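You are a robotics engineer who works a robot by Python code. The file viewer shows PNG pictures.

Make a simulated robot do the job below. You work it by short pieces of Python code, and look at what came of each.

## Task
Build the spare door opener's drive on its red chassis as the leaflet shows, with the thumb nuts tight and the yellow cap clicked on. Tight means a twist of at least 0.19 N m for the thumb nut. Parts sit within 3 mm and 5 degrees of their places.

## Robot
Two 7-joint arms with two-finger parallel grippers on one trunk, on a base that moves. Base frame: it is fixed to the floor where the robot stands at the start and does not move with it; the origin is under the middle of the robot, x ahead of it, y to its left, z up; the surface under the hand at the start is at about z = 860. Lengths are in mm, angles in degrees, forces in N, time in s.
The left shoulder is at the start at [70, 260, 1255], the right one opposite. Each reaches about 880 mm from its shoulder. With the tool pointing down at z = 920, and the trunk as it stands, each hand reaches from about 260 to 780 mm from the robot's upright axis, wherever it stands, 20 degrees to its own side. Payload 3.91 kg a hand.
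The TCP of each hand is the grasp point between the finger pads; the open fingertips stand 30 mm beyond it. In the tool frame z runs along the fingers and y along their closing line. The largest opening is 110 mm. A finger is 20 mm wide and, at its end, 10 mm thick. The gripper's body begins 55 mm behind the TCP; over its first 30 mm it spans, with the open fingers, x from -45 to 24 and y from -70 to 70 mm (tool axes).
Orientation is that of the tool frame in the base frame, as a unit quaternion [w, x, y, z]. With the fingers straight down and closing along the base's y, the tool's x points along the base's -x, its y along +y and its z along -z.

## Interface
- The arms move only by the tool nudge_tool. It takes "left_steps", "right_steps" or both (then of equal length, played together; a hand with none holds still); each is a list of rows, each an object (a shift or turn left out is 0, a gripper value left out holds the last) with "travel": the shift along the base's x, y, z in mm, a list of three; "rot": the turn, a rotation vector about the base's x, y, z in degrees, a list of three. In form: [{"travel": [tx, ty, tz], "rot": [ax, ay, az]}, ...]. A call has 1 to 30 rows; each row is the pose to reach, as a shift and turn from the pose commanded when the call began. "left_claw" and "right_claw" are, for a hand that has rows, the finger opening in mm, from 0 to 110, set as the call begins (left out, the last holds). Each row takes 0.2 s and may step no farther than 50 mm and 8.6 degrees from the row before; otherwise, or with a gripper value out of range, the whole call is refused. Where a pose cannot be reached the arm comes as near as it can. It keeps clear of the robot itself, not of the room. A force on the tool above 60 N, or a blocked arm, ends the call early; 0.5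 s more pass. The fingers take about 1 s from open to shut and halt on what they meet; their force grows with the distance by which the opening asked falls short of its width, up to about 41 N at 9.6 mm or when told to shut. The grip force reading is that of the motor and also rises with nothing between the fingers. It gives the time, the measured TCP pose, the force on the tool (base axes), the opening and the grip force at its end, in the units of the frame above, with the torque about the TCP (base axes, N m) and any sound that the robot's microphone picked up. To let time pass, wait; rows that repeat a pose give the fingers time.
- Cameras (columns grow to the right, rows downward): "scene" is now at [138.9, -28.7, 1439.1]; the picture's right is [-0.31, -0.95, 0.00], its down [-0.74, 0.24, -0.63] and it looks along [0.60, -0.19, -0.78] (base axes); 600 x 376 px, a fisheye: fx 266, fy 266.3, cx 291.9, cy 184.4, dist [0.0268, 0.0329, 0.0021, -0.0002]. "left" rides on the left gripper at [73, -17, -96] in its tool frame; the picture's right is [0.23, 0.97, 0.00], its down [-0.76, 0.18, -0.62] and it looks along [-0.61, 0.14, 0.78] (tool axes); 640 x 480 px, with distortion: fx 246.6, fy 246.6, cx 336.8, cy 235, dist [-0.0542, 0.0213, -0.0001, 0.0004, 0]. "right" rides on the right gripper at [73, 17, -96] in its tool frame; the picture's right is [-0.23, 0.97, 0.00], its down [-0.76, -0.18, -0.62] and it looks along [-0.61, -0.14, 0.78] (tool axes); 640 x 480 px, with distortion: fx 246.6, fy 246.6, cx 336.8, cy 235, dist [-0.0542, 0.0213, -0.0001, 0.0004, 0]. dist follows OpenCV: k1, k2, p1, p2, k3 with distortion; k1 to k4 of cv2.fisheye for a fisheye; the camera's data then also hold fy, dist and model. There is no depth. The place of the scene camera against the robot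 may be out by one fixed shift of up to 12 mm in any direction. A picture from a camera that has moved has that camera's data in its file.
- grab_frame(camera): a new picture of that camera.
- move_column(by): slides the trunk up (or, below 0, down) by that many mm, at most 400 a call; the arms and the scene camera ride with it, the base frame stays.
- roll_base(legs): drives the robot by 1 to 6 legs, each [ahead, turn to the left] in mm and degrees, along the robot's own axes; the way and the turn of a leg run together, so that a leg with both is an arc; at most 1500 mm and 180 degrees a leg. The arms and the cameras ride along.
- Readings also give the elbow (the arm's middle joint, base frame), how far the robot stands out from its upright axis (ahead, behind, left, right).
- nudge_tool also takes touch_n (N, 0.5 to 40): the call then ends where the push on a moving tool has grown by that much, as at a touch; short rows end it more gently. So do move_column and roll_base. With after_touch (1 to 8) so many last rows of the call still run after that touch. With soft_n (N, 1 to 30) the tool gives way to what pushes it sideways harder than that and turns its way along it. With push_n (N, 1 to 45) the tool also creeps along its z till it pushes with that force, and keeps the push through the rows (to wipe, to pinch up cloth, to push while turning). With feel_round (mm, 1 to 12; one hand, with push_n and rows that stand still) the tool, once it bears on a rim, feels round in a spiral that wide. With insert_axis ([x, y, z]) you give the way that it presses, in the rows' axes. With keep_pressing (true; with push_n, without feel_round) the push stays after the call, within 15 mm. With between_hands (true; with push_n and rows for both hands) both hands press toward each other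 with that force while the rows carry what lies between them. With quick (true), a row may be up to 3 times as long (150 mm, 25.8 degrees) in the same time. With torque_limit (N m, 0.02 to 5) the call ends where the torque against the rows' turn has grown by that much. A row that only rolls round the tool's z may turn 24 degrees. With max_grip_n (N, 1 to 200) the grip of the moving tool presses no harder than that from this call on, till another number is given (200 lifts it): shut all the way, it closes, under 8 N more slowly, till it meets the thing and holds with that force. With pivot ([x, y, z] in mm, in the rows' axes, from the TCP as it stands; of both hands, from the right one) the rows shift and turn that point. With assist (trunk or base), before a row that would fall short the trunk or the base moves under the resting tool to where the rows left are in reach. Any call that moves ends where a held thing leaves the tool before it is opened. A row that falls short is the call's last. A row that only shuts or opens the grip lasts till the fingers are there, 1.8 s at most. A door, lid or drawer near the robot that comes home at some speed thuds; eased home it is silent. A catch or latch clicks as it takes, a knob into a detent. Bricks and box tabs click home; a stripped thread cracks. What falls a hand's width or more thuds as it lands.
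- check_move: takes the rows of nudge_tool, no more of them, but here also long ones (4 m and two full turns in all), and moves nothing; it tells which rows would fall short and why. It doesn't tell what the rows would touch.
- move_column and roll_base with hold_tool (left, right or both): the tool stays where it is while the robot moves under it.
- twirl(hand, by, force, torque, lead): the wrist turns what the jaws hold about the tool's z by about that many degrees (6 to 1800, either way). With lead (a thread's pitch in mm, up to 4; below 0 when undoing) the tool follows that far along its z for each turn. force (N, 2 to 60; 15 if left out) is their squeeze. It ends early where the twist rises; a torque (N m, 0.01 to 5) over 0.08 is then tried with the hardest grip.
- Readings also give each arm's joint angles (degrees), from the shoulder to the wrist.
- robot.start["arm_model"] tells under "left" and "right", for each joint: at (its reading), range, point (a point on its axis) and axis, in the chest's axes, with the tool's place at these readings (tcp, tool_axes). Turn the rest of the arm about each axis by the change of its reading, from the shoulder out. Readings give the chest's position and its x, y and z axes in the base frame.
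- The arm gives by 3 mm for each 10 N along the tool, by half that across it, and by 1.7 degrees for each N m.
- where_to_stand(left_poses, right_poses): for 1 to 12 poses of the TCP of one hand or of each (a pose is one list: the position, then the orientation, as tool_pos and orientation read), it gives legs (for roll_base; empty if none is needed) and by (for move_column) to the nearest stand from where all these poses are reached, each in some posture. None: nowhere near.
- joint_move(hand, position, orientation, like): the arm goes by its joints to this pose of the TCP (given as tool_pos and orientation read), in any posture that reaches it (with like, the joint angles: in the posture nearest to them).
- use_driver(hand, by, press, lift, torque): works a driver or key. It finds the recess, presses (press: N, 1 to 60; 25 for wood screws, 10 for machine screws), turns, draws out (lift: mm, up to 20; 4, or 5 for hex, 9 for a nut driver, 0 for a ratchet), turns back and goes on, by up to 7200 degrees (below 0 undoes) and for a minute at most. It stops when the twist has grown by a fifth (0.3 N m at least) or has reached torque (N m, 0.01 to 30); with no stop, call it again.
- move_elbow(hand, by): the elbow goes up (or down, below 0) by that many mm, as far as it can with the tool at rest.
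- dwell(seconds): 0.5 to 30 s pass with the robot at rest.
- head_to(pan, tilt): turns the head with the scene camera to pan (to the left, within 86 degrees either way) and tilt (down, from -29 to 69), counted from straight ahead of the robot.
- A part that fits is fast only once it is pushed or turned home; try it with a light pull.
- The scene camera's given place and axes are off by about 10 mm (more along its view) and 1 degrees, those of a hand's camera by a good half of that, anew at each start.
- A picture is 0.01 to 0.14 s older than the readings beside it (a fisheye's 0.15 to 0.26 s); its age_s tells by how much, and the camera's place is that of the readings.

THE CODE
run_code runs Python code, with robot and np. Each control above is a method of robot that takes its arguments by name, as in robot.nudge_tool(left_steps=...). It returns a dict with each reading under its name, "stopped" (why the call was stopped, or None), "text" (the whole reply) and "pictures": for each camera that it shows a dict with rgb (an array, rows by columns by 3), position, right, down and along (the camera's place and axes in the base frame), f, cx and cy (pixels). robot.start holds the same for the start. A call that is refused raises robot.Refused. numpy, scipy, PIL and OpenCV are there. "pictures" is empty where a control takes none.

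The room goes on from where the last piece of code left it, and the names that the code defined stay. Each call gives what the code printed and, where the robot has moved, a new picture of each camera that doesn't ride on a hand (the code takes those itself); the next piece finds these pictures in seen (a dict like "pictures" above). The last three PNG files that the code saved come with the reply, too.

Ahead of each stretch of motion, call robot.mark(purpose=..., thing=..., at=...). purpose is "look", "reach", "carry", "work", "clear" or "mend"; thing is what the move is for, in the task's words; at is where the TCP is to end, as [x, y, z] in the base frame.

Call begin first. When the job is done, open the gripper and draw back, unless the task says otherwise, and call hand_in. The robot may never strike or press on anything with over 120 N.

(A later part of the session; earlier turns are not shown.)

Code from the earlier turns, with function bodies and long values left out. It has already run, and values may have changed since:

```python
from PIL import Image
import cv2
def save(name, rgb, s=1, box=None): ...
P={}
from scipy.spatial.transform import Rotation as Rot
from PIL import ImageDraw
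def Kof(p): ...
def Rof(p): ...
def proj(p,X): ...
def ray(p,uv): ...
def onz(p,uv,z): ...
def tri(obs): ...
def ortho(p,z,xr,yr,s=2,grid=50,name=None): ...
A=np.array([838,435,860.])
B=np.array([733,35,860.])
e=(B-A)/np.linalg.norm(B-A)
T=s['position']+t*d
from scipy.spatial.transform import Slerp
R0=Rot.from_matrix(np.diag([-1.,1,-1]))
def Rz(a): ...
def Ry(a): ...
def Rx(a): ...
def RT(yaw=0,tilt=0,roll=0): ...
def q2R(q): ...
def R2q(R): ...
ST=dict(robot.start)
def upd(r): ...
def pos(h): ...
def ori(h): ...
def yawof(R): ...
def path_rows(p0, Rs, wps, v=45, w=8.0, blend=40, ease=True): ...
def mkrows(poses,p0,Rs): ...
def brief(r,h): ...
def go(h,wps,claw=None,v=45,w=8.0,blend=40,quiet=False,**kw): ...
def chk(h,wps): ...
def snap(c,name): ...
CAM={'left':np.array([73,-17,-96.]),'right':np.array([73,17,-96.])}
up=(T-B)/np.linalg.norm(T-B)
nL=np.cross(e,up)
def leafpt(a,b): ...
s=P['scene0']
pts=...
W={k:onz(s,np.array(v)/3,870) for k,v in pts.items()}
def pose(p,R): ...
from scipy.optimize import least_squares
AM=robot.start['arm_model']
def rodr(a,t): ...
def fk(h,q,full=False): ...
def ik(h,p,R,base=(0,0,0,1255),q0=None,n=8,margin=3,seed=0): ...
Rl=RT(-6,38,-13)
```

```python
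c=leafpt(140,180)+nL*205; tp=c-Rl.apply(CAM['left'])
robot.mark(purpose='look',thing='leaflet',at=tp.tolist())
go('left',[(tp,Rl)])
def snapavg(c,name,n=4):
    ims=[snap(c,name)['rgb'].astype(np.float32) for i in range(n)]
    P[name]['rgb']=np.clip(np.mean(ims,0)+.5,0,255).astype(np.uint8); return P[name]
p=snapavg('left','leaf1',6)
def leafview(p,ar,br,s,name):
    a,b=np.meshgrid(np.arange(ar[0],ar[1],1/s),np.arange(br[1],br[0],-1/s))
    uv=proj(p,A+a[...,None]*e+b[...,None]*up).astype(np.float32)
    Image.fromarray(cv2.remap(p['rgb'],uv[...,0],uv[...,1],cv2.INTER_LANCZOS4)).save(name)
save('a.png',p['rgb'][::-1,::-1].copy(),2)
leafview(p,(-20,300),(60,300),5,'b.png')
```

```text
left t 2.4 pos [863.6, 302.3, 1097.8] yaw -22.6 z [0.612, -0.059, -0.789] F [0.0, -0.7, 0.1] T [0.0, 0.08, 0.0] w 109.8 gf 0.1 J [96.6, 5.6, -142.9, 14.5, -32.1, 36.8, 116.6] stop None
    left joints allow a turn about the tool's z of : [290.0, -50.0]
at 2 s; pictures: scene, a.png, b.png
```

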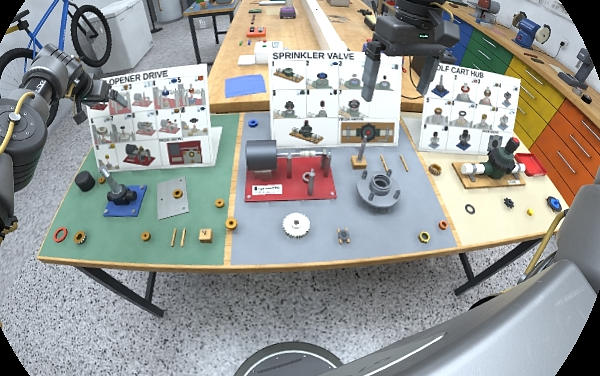

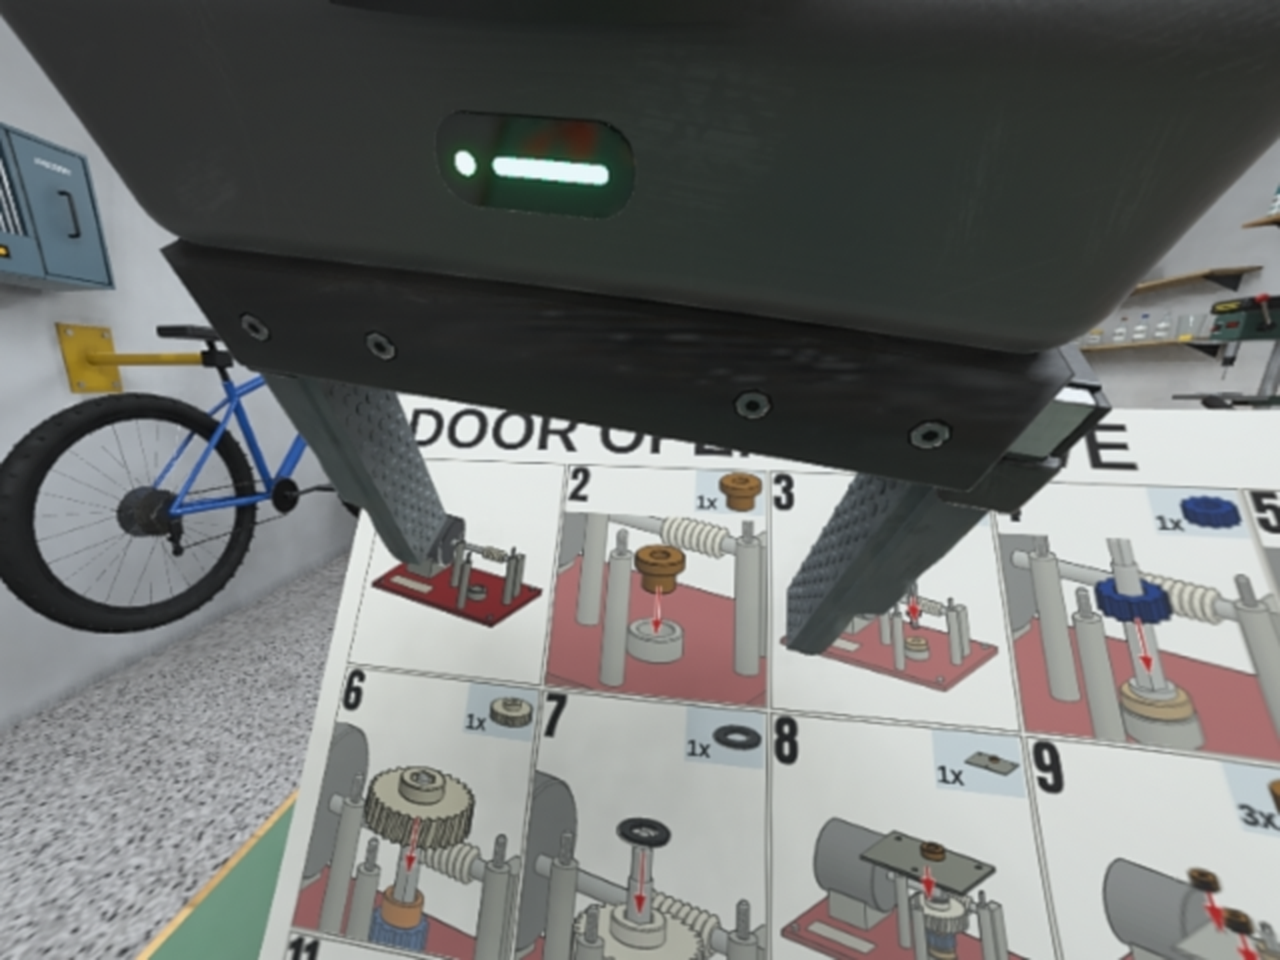

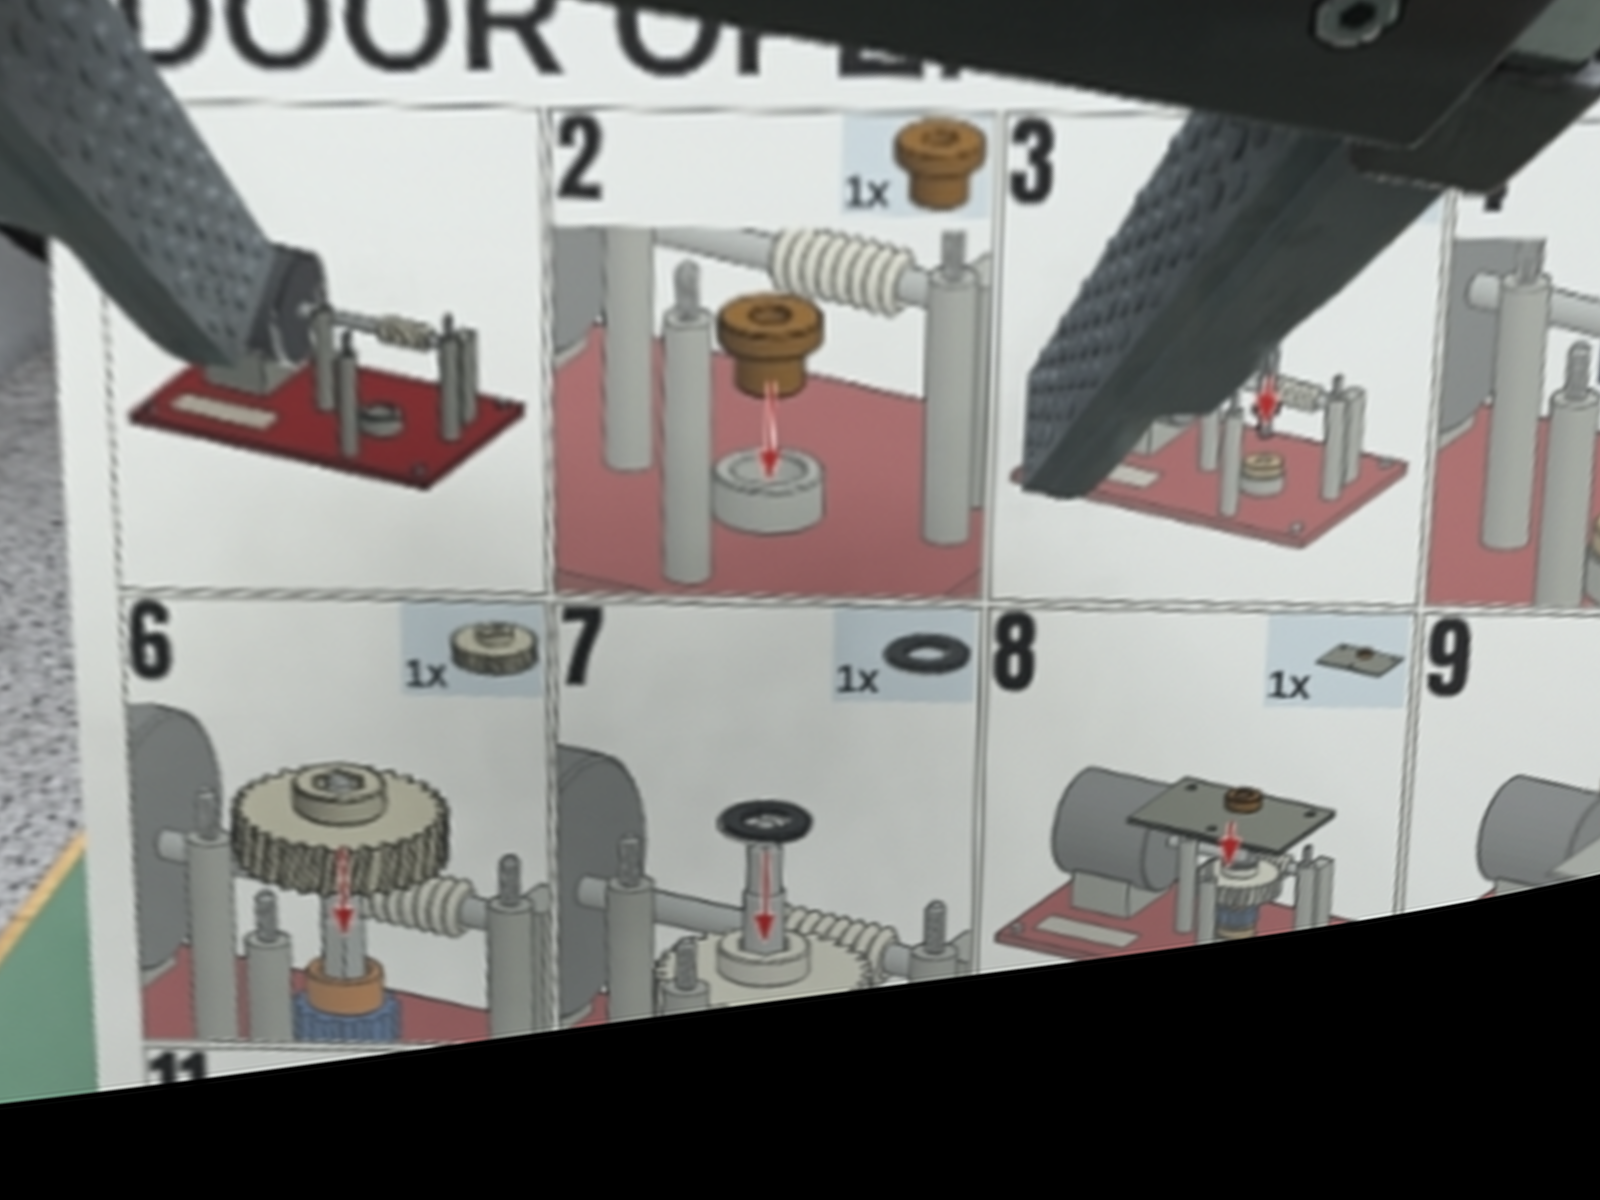

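```python
Rl=RT(-14.7,35,-13)
c=leafpt(262,185)+nL*205; tp=c-Rl.apply(CAM['left'])
robot.mark(purpose='look',thing='leaflet',at=tp.tolist())
go('left',[(tp,Rl)])
p=snapavg('left','leaf2',6)
save('a.png',p['rgb'][::-1,::-1].copy(),2)
leafview(p,(140,440),(60,300),5,'b.png')
```

```text
left t 3.8 pos [831.1, 166.2, 1095.0] yaw -30.2 z [0.557, -0.146, -0.818] F [-0.3, 0.3, -0.6] T [0.03, 0.02, 0.02] w 109.8 gf 0.1 J [100.9, 3.0, -121.9, 31.4, -46.4, 19.3, 106.3] stop None
    left joints allow a turn about the tool's z of : [300.0, -80.0]
at 4 s; pictures: scene, a.png, b.png
```

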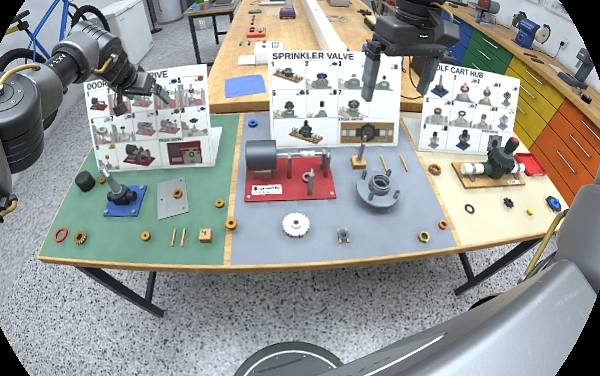

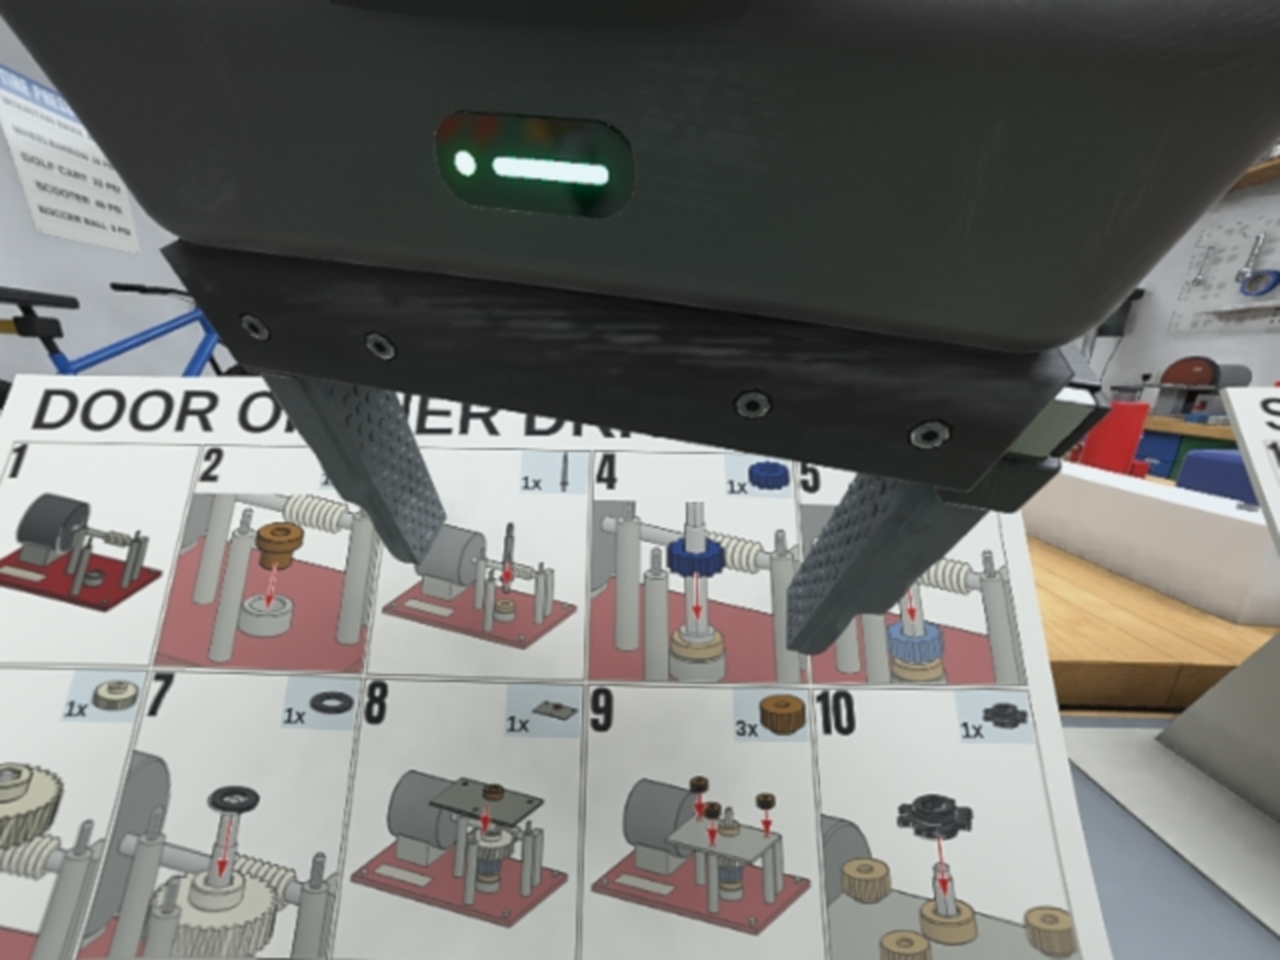

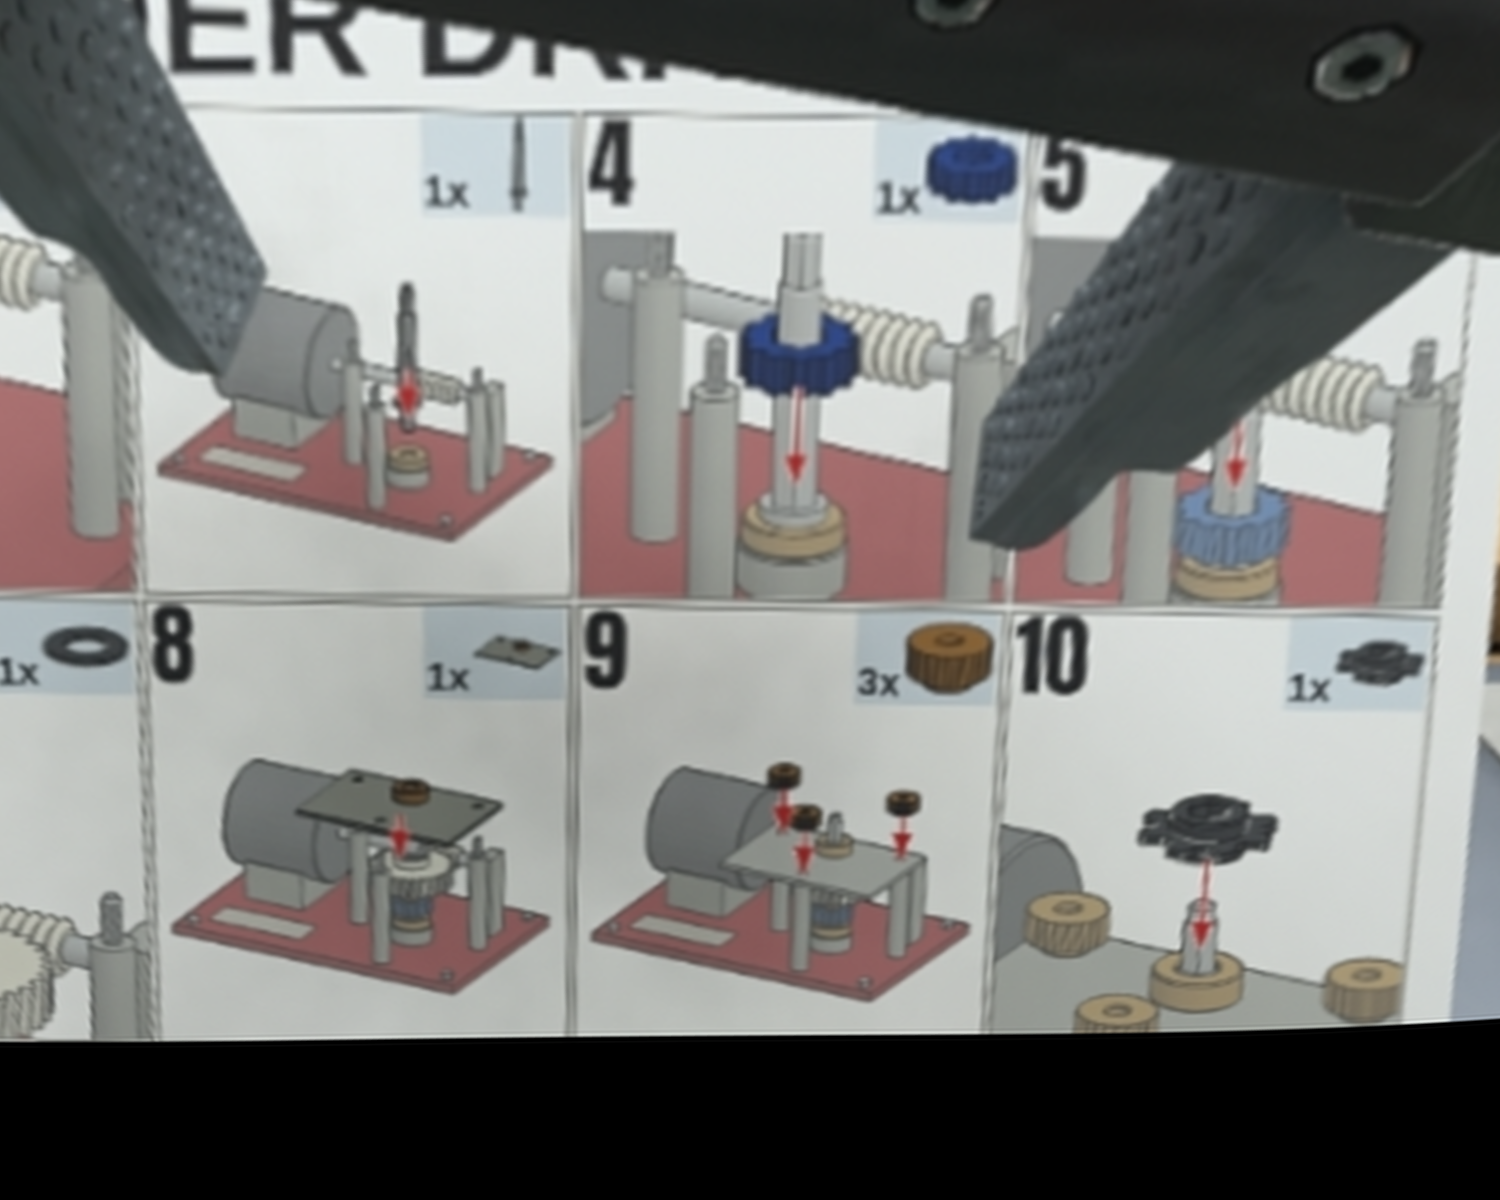

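```python
for k in ['left0','leaf1','leaf2','right0']:
    p=P[k]; print(k,p['tR'].inv().apply(p['position']-p['tp']), (Rof(p)@p['tR'].as_matrix()).round(4).tolist())
print(tp, pos('left'), fk('left',ST['left_joint angles'])[0]+ST['chest position'], ST['chest position'],ST['robot x, y, heading'],ST['trunk travel left (down, up)'])
def zoom(p,box,s,name=None,marks=None,grid=10,lines=None,gamma=None):
    x0,y0,x1,y1=[int(round(b)) for b in box]
    M=np.array([[s,0,(-x0+0.5)*s-0.5],[0,s,(-y0+0.5)*s-0.5]])
    rgb=p['rgb']
    if gamma: rgb=(255*(rgb/255.)**gamma).astype(np.uint8)
    im=Image.fromarray(cv2.warpAffine(rgb,M,(int((x1-x0)*s),int((y1-y0)*s)),flags=cv2.INTER_CUBIC));d=ImageDraw.Draw(im,'RGBA')
    f=lambda u,v:((u-x0+.5)*s-.5,(v-y0+.5)*s-.5)
    if grid:
        for u in range(-(-x0//grid)*grid,x1,grid):
            X=f(u,0)[0];d.line([(X,0),(X,8)],fill=(255,0,255,255));d.text((X+2,8),str(u),fill=(255,0,255,255))
            for v in range(-(-y0//grid)*grid,y1,grid):
                Y=f(0,v)[1];d.ellipse([X-1,Y-1,X+1,Y+1],fill=(0,255,255,150))
        for v in range(-(-y0//grid)*grid,y1,grid):
            Y=f(0,v)[1];d.line([(0,Y),(8,Y)],fill=(255,0,255,255));d.text((10,Y-5),str(v),fill=(255,0,255,255))
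    for m in (marks if marks is not None else []):
        X,Y=f(*m);d.line([(X-5,Y),(X+5,Y)],fill=(0,255,0,255));d.line([(X,Y-5),(X,Y+5)],fill=(0,255,0,255))
    for l in (lines or []): d.line([f(*m) for m in l],fill=(0,255,0,200))
    if name: im.save(name)
    return im
zoom(P['right0'],(295,115,445,225),10,'a.png')
zoom(P['scene0'],(235,125,385,225),10,'b.png')
zoom(P['left0'],(0,0,130,100),10,'c.png')
```

```text
left0 [ 71.54 -18.06 -95.3 ] [[0.225, 0.9744, -0.0005], [-0.7623, 0.1756, -0.6229], [-0.6069, 0.1405, 0.7822]]
leaf1 [ 71.89 -17.6  -94.58] [[0.2243, 0.9745, 0.003], [-0.7626, 0.1775, -0.6221], [-0.6068, 0.1371, 0.783]]
leaf2 [ 71.85 -17.49 -93.56] [[0.2287, 0.9735, -0.0005], [-0.7618, 0.1788, -0.6227], [-0.6062, 0.1427, 0.7825]]
right0 [ 70.4  16.7 -96.2] [[-0.2269, 0.9739, 0.0002], [-0.7626, -0.1777, -0.6219], [-0.6056, -0.1413, 0.7831]]
[ 831.37  166.03 1095.04] [ 831.1  166.2 1095. ] [ 831.11  164.62 1095.37] [0.3, -0.9, 1255.4] [2.9, 0.5, 0.1] [-765.0, 175.0]
at 4 s; pictures: a.png, b.png, c.png
```

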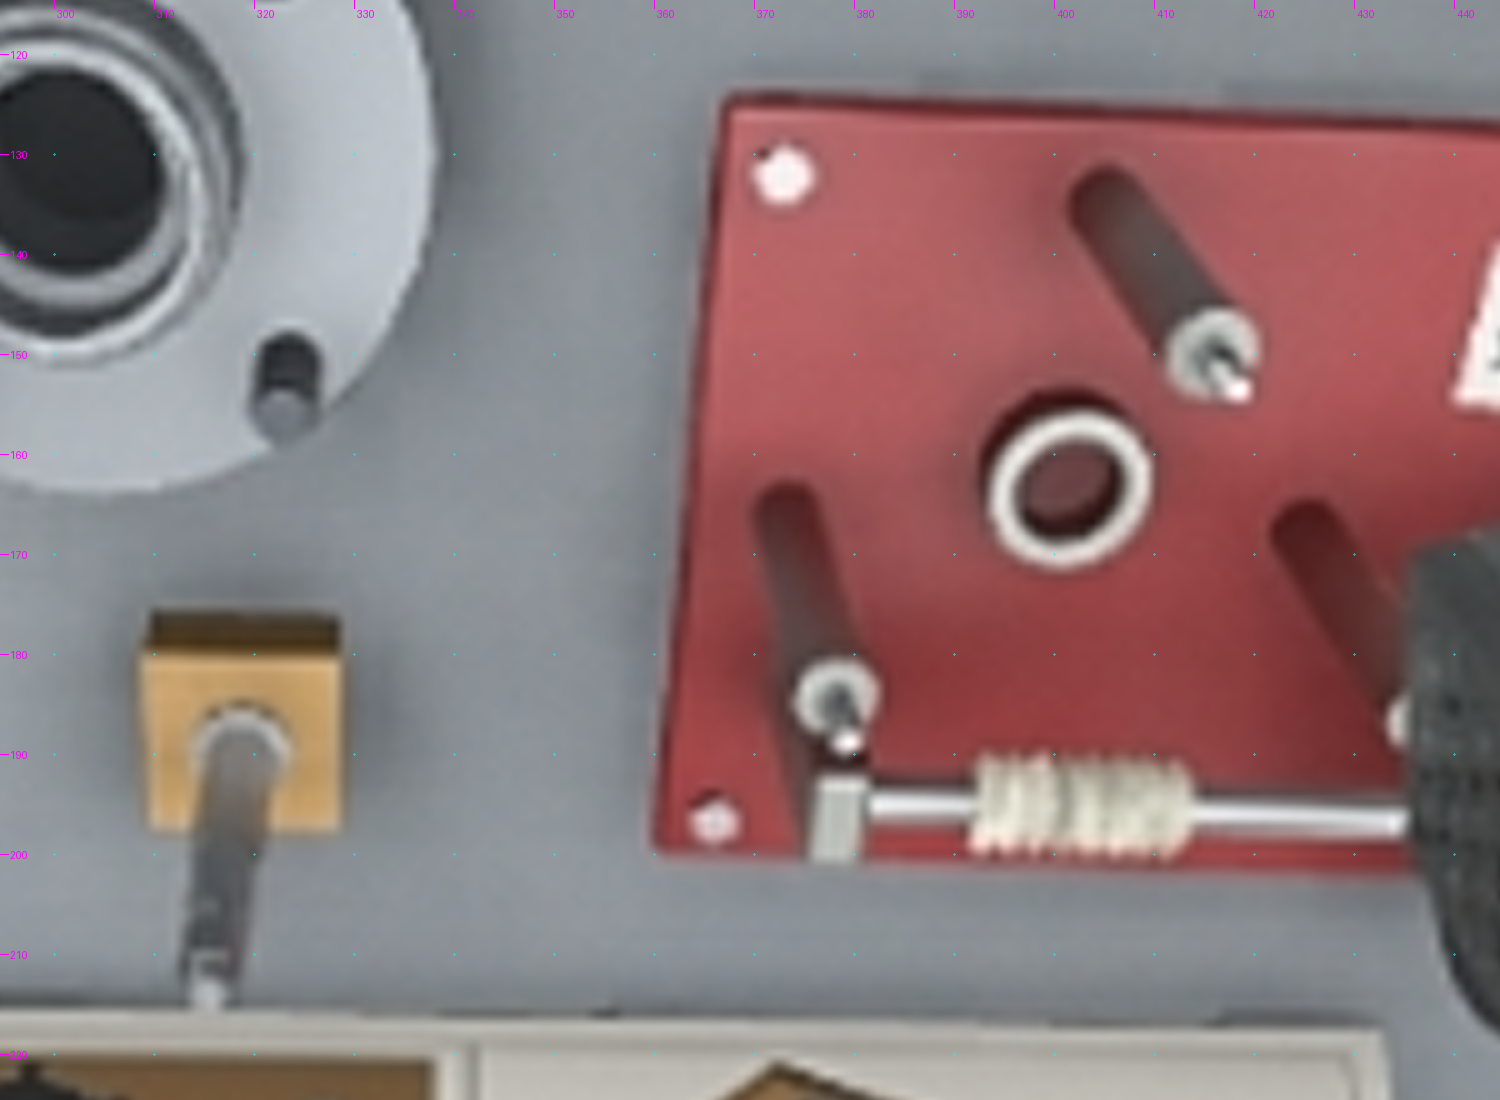

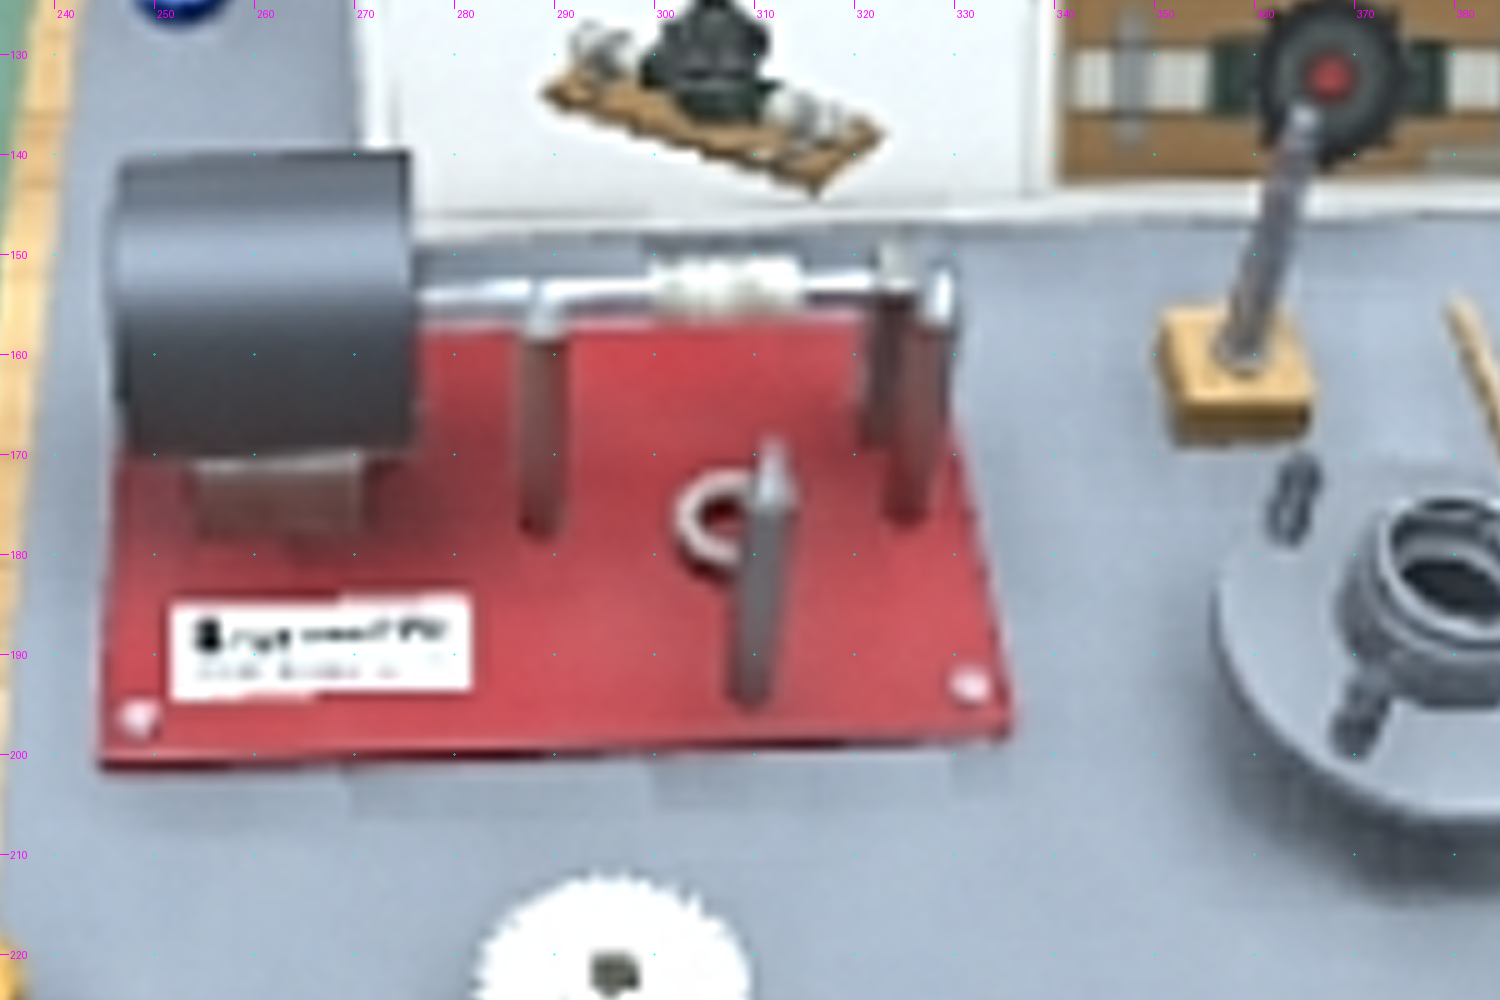

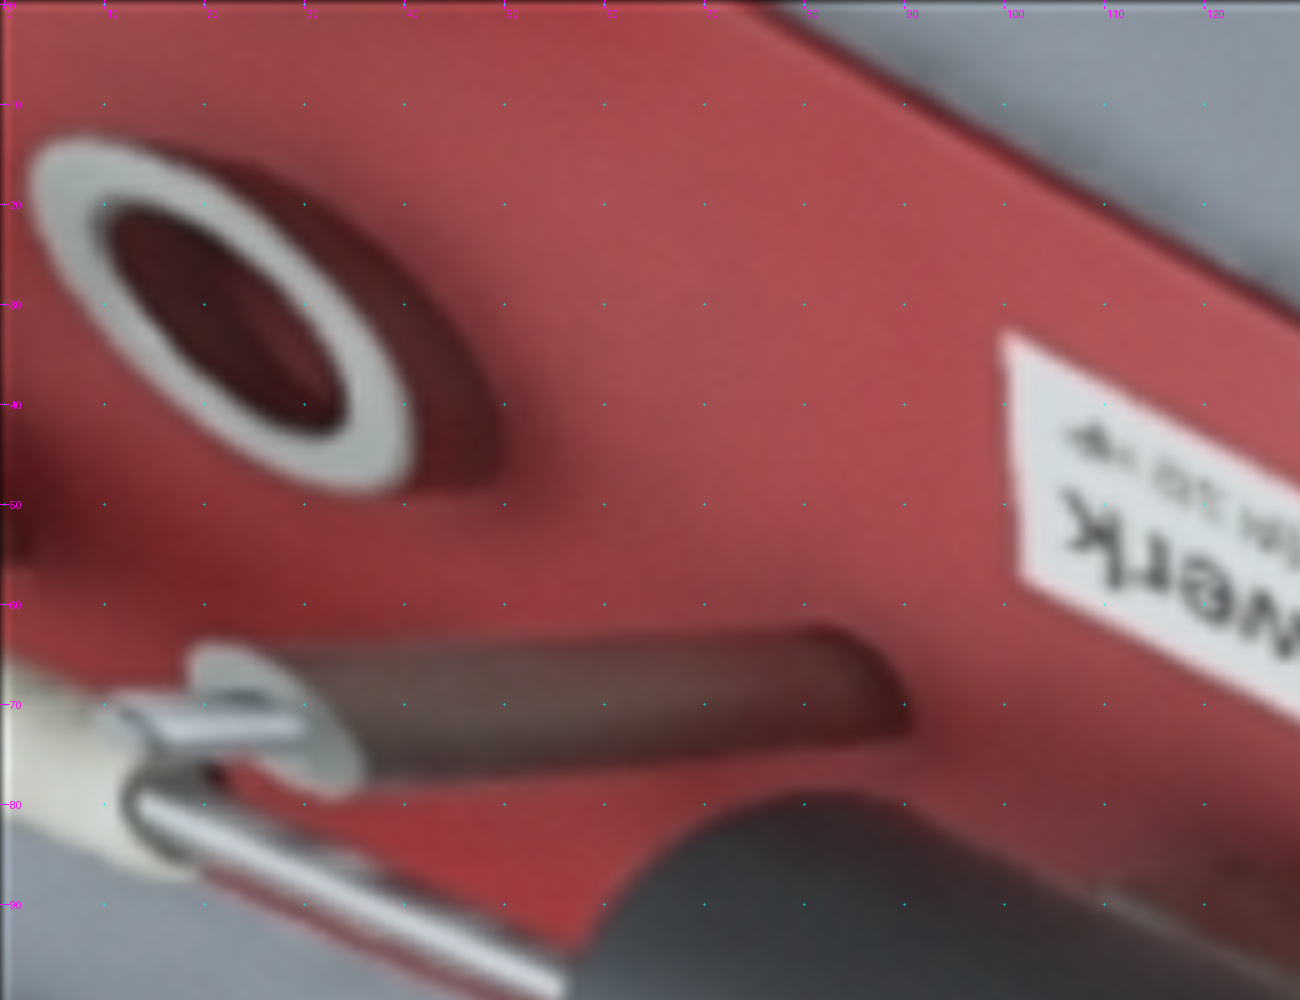

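```python
OBS={}
def ob(pic,**kw):
    OBS.setdefault(pic,{}).update({k:np.array(v,float) for k,v in kw.items()})
h2=lambda u,v:((u+.5)/2-.5,(v+.5)/2-.5)
h3=lambda u,v:((u+.5)/3-.5,(v+.5)/3-.5)
ob('right0',boss=(401.5,163.5),pF=(415.8,149.9),sF=(418.3,153.3),pR=(378.3,184.5),sR=(379.3,188.7),bFR=(373,132.1),bBR=(366,196.7),shT=(315.4,214.3),shB=(318.7,189.6),
   bFL=h2(987,274),bush=h2(1083,170),n1=h2(1078,257),gear=h2(893,152),wash=h2(752,95),org=h2(378,93),hexn=h2(463,45),w2=h2(255,158),spr=h2(26,157),blue=h2(890,521),plC=h2(1189,302),plA=h2(1188,247),plB=h2(1150,351),plF=h2(1242,286),worm=(402.7,195.3))
ob('scene0',boss=(307.5,176.2),pF=(311.7,173.7),sF=(311.9,169.3),pR=(327.9,155.6),sR=(328.8,151.3),pL=(288.7,156.8),bFR=(331.5,193),bFL=(248.5,196.2),shT=(365,135.8),shB=(358.7,159.5),
   bush=h3(693,668),n1=h3(659,607),gear=h3(889,667),wash=h3(1031,704),org=h3(1329,672),hexn=h3(1274,709),w2=h3(1409,627),spr=h3(1528,605),blue=h3(759,368),plC=h3(533,578),plA=h3(551,624),plB=h3(544,542),plF=h3(486,598),n2=h3(437,707),n3=h3(305,539),worm=(307.3,153.2),g1=h3(400,633),g2=h3(319,634),g3=h3(426,562),cap=h3(1592,634))
ob('left0',boss=(22.4,31.6),pL=(27.2,71.6),sL=(13.3,71.8),bFL=h2(341,130),bush=h2(412,21),n1=h2(451,162),n2=h2(741,168),n3=h2(814,467),plC=h2(590,286),plA=h2(585,216),plB=h2(572,335),plF=h2(649,295),g1=h2(751,297),g2=h2(837,346),g3=h2(699,374))
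def campose(p,m):
    q=dict(p);Rc=Rof(p);q['position']=p['position']+Rc.T@m[:3];Rn=Rot.from_rotvec(np.radians(m[3:6])).as_matrix().T@Rc
    q['right'],q['down'],q['along']=Rn;return q
def BA0():
    cnt={}
    for k in OBS:
        for n in OBS[k]: cnt[n]=cnt.get(n,0)+1
    names=[n for n in cnt if cnt[n]>1];cams=['scene','left','right']
    X0=np.array([tri([(P[k],OBS[k][n]) for k in OBS if n in OBS[k]])[0] for n in names])
    def f(x):
        M=x[:18].reshape(3,6);X=x[18:].reshape(-1,3);r=[M[0,:3]/8,M[0,3:]/.7,M[1:,:3].ravel()/4,M[1:,3:].ravel()/.4]
        for k in OBS:
            q=campose(P[k],M[cams.index(P[k]['cam'])]);ns=[n for n in OBS[k] if n in names]
            r.append(((proj(q,X[[names.index(n) for n in ns]])-np.array([OBS[k][n] for n in ns]))/.4).ravel())
        return np.concatenate(r)
    s=least_squares(f,np.r_[np.zeros(18),X0.ravel()],loss='soft_l1')
    print(s.x[:18].reshape(3,6),np.abs(s.fun[18:]).max(),np.std(s.fun[18:]))
    return dict(zip(cams,s.x[:18].reshape(3,6))),dict(zip(names,s.x[18:].reshape(-1,3)))
MT,X=BA0()
for n in X: print(n,X[n])
```

```text
[[-7.01 -0.49 10.72  0.11  0.74 -0.14]
 [ 0.41  3.21 -2.29 -0.31  0.4  -0.57]
 [-2.17 -3.25  0.48  0.38 -0.36  0.06]] 1.1960173307035404 0.30350353513583433
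boss [ 589.68 -223.47  874.53]
pF [ 542.09 -211.08  941.43]
sF [ 542.3  -210.95  956.77]
pR [ 591.35 -277.15  937.53]
sR [ 591.   -277.54  953.68]
bFR [ 523.12 -267.89  863.07]
shT [ 608.73 -394.94  965.55]
shB [ 609.36 -395.34  871.  ]
bFL [579.48 -51.07 865.7 ]
bush [506.03   8.52 875.95]
n1 [581.42  27.62 868.21]
gear [ 458.55 -143.73  878.51]
wash [ 397.98 -245.14  862.8 ]
org [ 328.35 -525.01  862.45]
hexn [ 318.23 -447.78  861.54]
w2 [ 340.6  -657.82  852.52]
spr [ 302.06 -831.27  861.21]
blue [ 884.26 -131.03  867.27]
plC [648.71 141.26 870.01]
plA [597.64 128.78 860.53]
plB [700.7  130.67 860.92]
plF [647.96 191.77 860.75]
worm [ 632.32 -234.41  921.08]
pL [ 614.6  -175.3   941.94]
n2 [535.39 238.03 867.63]
n3 [783.52 404.07 872.06]
g1 [625.77 277.19 868.12]
g2 [649.02 368.39 869.07]
g3 [708.37 253.96 866.55]
at 4 s; pictures: none, as the robot has not moved
```

```python
def toolcam(h,m=None):
    sg=-1 if h=='left' else 1
    p=dict(P[h+'0']);p['position']=np.array([73,17*sg,-96.])
    Rc=np.array([[-.2269*sg,.9739,0],[-.7624,-.1776*sg,-.6223],[-.606,-.1412*sg,.7828]]);p['right'],p['down'],p['along']=Rc
    return campose(p,m) if m is not None else p
def fingerlines(w,t0=10,t1=20):
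    L=[]
    for s in (-1,1):
        y=s*w/2
        L.append([[10,y,-55],[10,y,30],[-10,y,30],[-10,y,-55]]);L.append([[10,y,30],[10,y+s*t0,30],[10,y+s*t1,-55],[10,y,-55]])
    L.append([[24,-70,-55],[24,70,-55]])
    return [np.array(l,float) for l in L]
def dens(l,n=8): return np.concatenate([np.linspace(l[i],l[i+1],n) for i in range(len(l)-1)])
for h,n in (('left','a.png'),('right','b.png')):
    tc=toolcam(h);zoom(P[h+'0'],(70,130,630,370),3,n,lines=[proj(tc,dens(l)) for l in fingerlines(110)],grid=20)
sc=campose(P['scene0'],MT['scene'])
zoom(P['scene0'],(345,0,475,110),9,'c.png',lines=[proj(sc,P['right0']['tp']+P['right0']['tR'].apply(dens(l))) for l in fingerlines(110)])
```

```text
at 4 s; pictures: a.png, b.png, c.png
```

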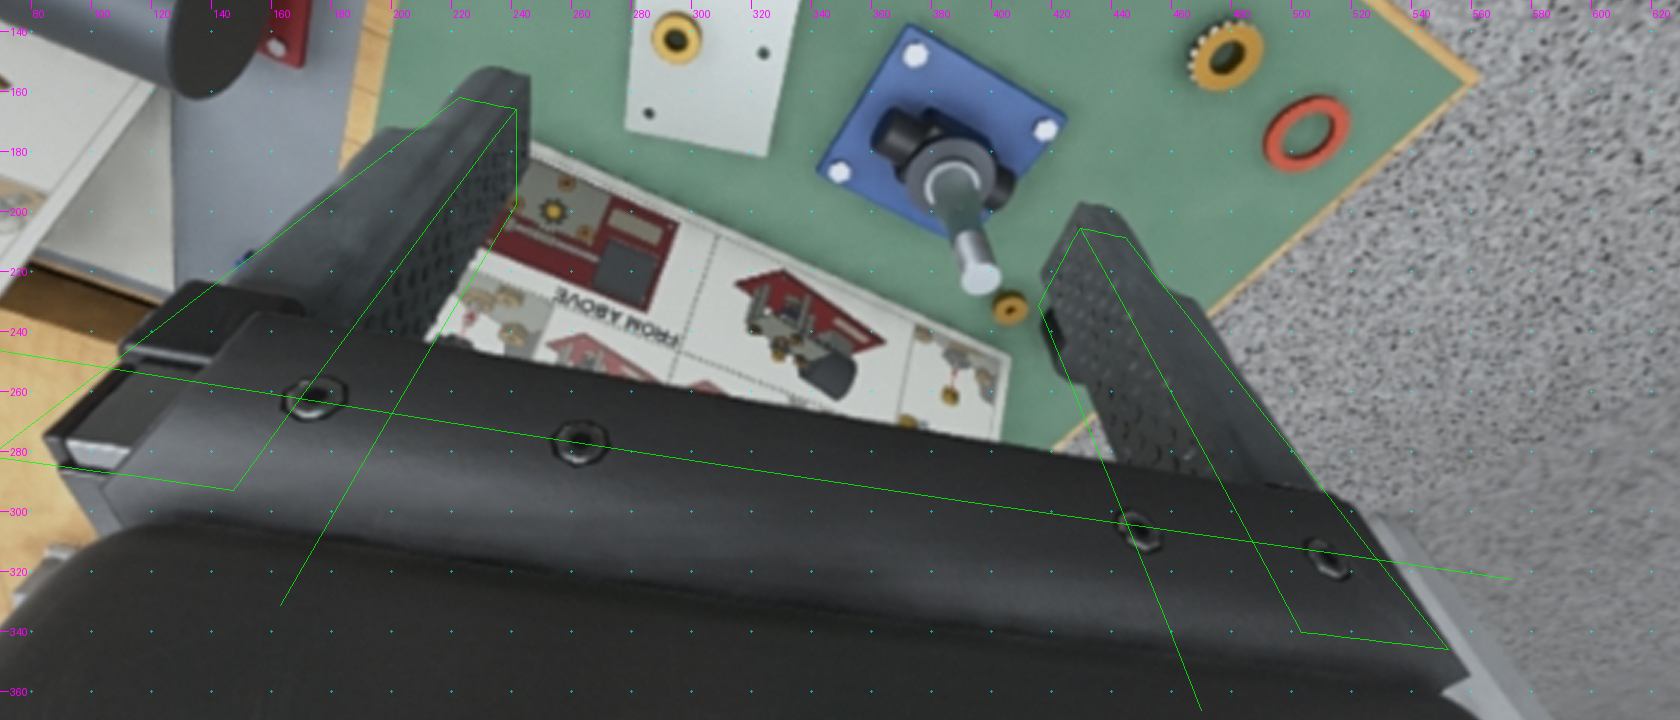

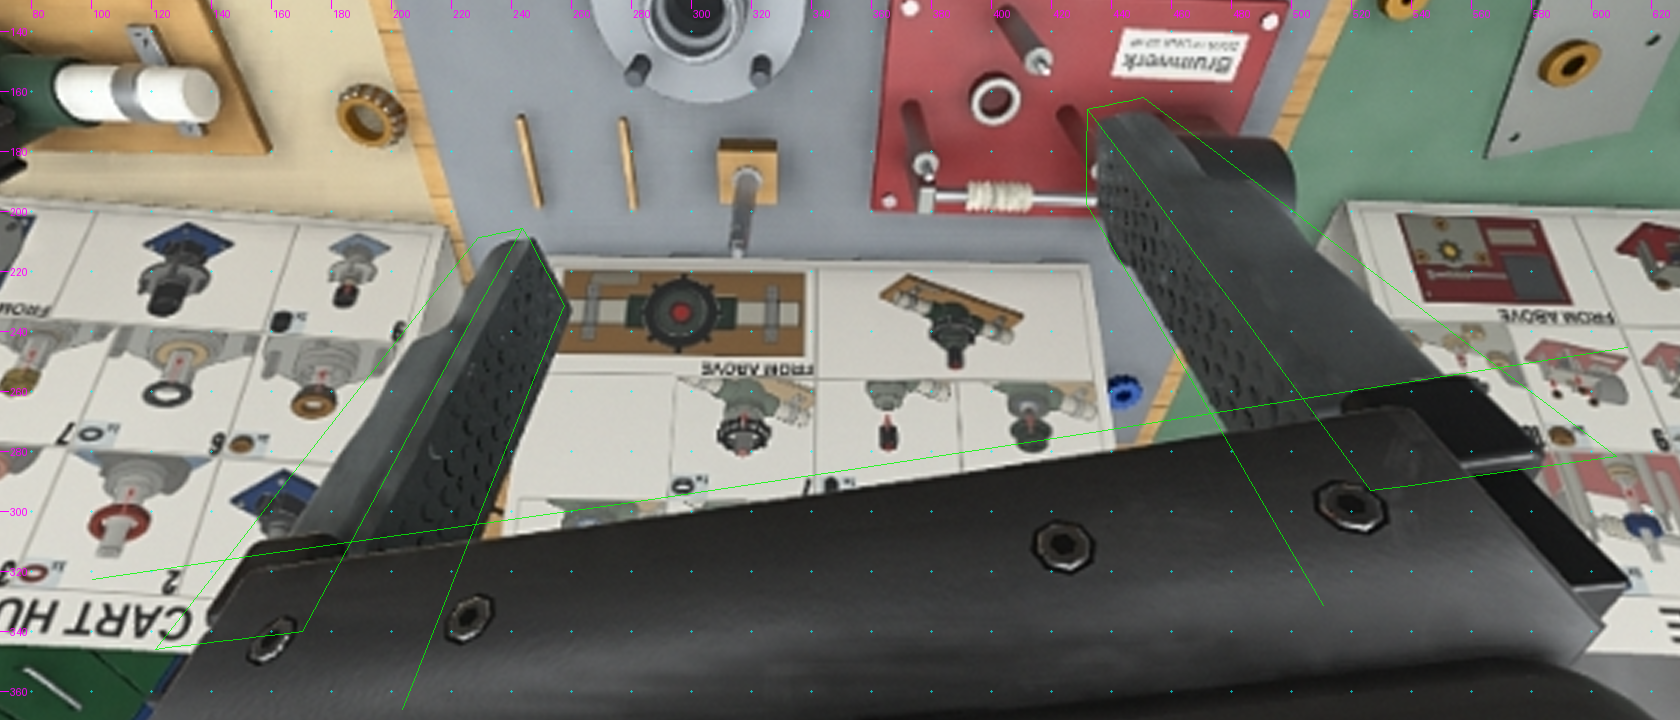

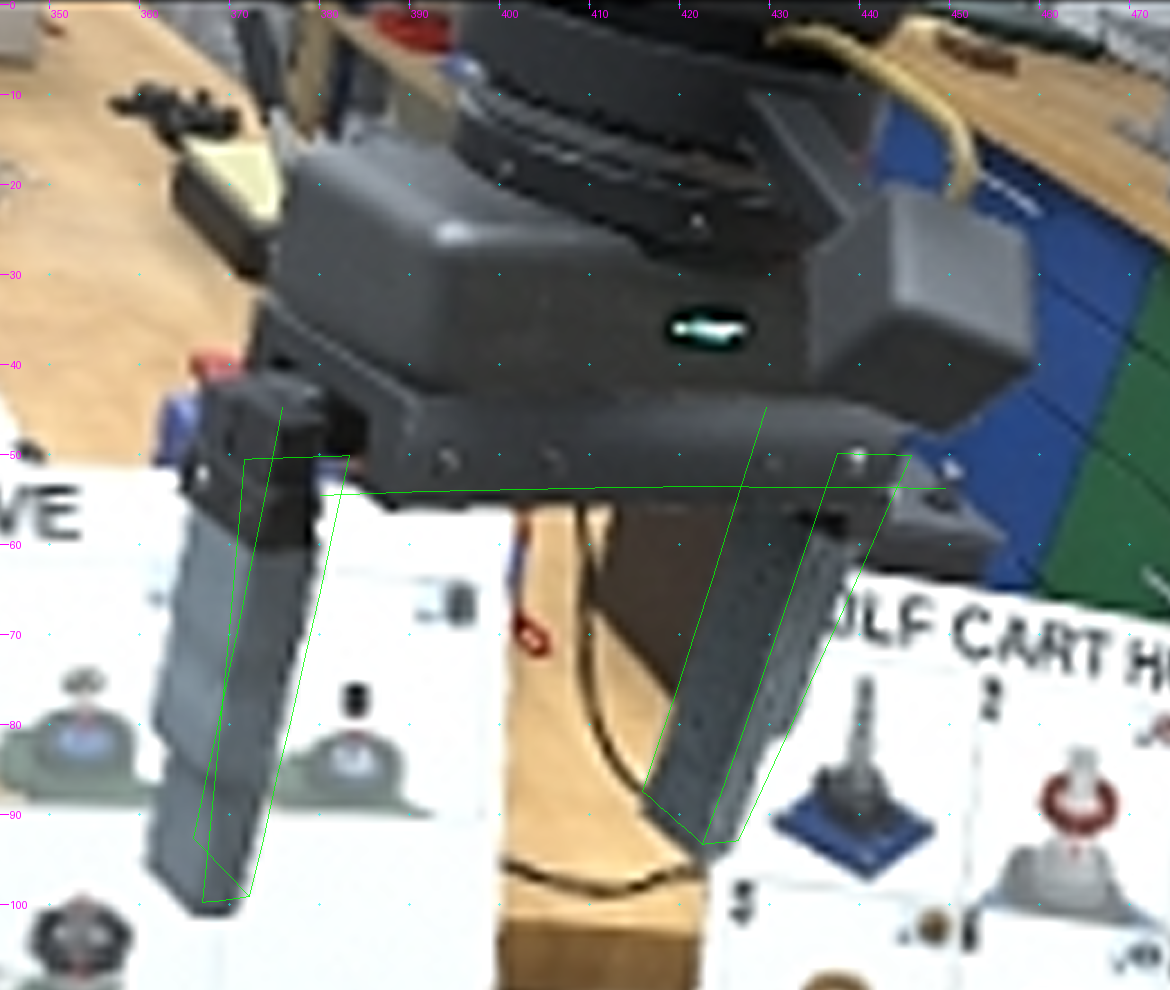

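```python
def tile(ims,name,cols=4):
    w=max(i.width for i in ims);h=max(i.height for i in ims);rows=-(-len(ims)//cols)
    T=Image.new('RGB',(w*cols+4*(cols-1),h*rows+4*(rows-1)),'white')
    for k,i in enumerate(ims): T.paste(i,((k%cols)*(w+4),(k//cols)*(h+4)))
    T.save(name)
def crops(p,cs,r=20,s=10,gamma=None,mark=True): return [zoom(p,(round(c[0])-r,round(c[1])-r,round(c[0])+r,round(c[1])+r),s,marks=[c] if mark else None,grid=10,gamma=gamma) for c in cs]
snapavg('right','rightA',6)
TO={'left':dict(tm=(246,155),tmb=(245.5,186),tp=(430,197),tpb=(417,220),s1=(174.3,262),s2=(263,277),s3=(449,306.5),s4=(512,315.7),dot=(407,398)),
'right':dict(tm=(247.5,209),tmb=(259.5,233),tp=(436,171),tpb=(436,203),s1=(160,343),s2=(226,335.5),s3=(424,311),s4=(520,298),dot=(344.5,447))}
tile(crops(P['leaf2'],list(TO['left'].values()),gamma=.7)+crops(P['leaf1'],list(TO['left'].values())[1:4],gamma=.7),'a.png')
tile(crops(P['rightA'],list(TO['right'].values()),gamma=.7),'b.png')
print(P['rightA']['position'],P['rightA']['tp'],P['right0']['position'],P['right0']['tp'],ST['right_joint angles'])
```

```text
[ 387.2 -299.  1333.7] [ 457.6 -315.8 1237.5] [ 386.9 -299.3 1333.8] [ 457.3 -316.  1237.6] [-27.9, 146.7, 41.4, 111.4, -66.1, 42.6, 155.2]
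at 4 s; pictures: a.png, b.png
```

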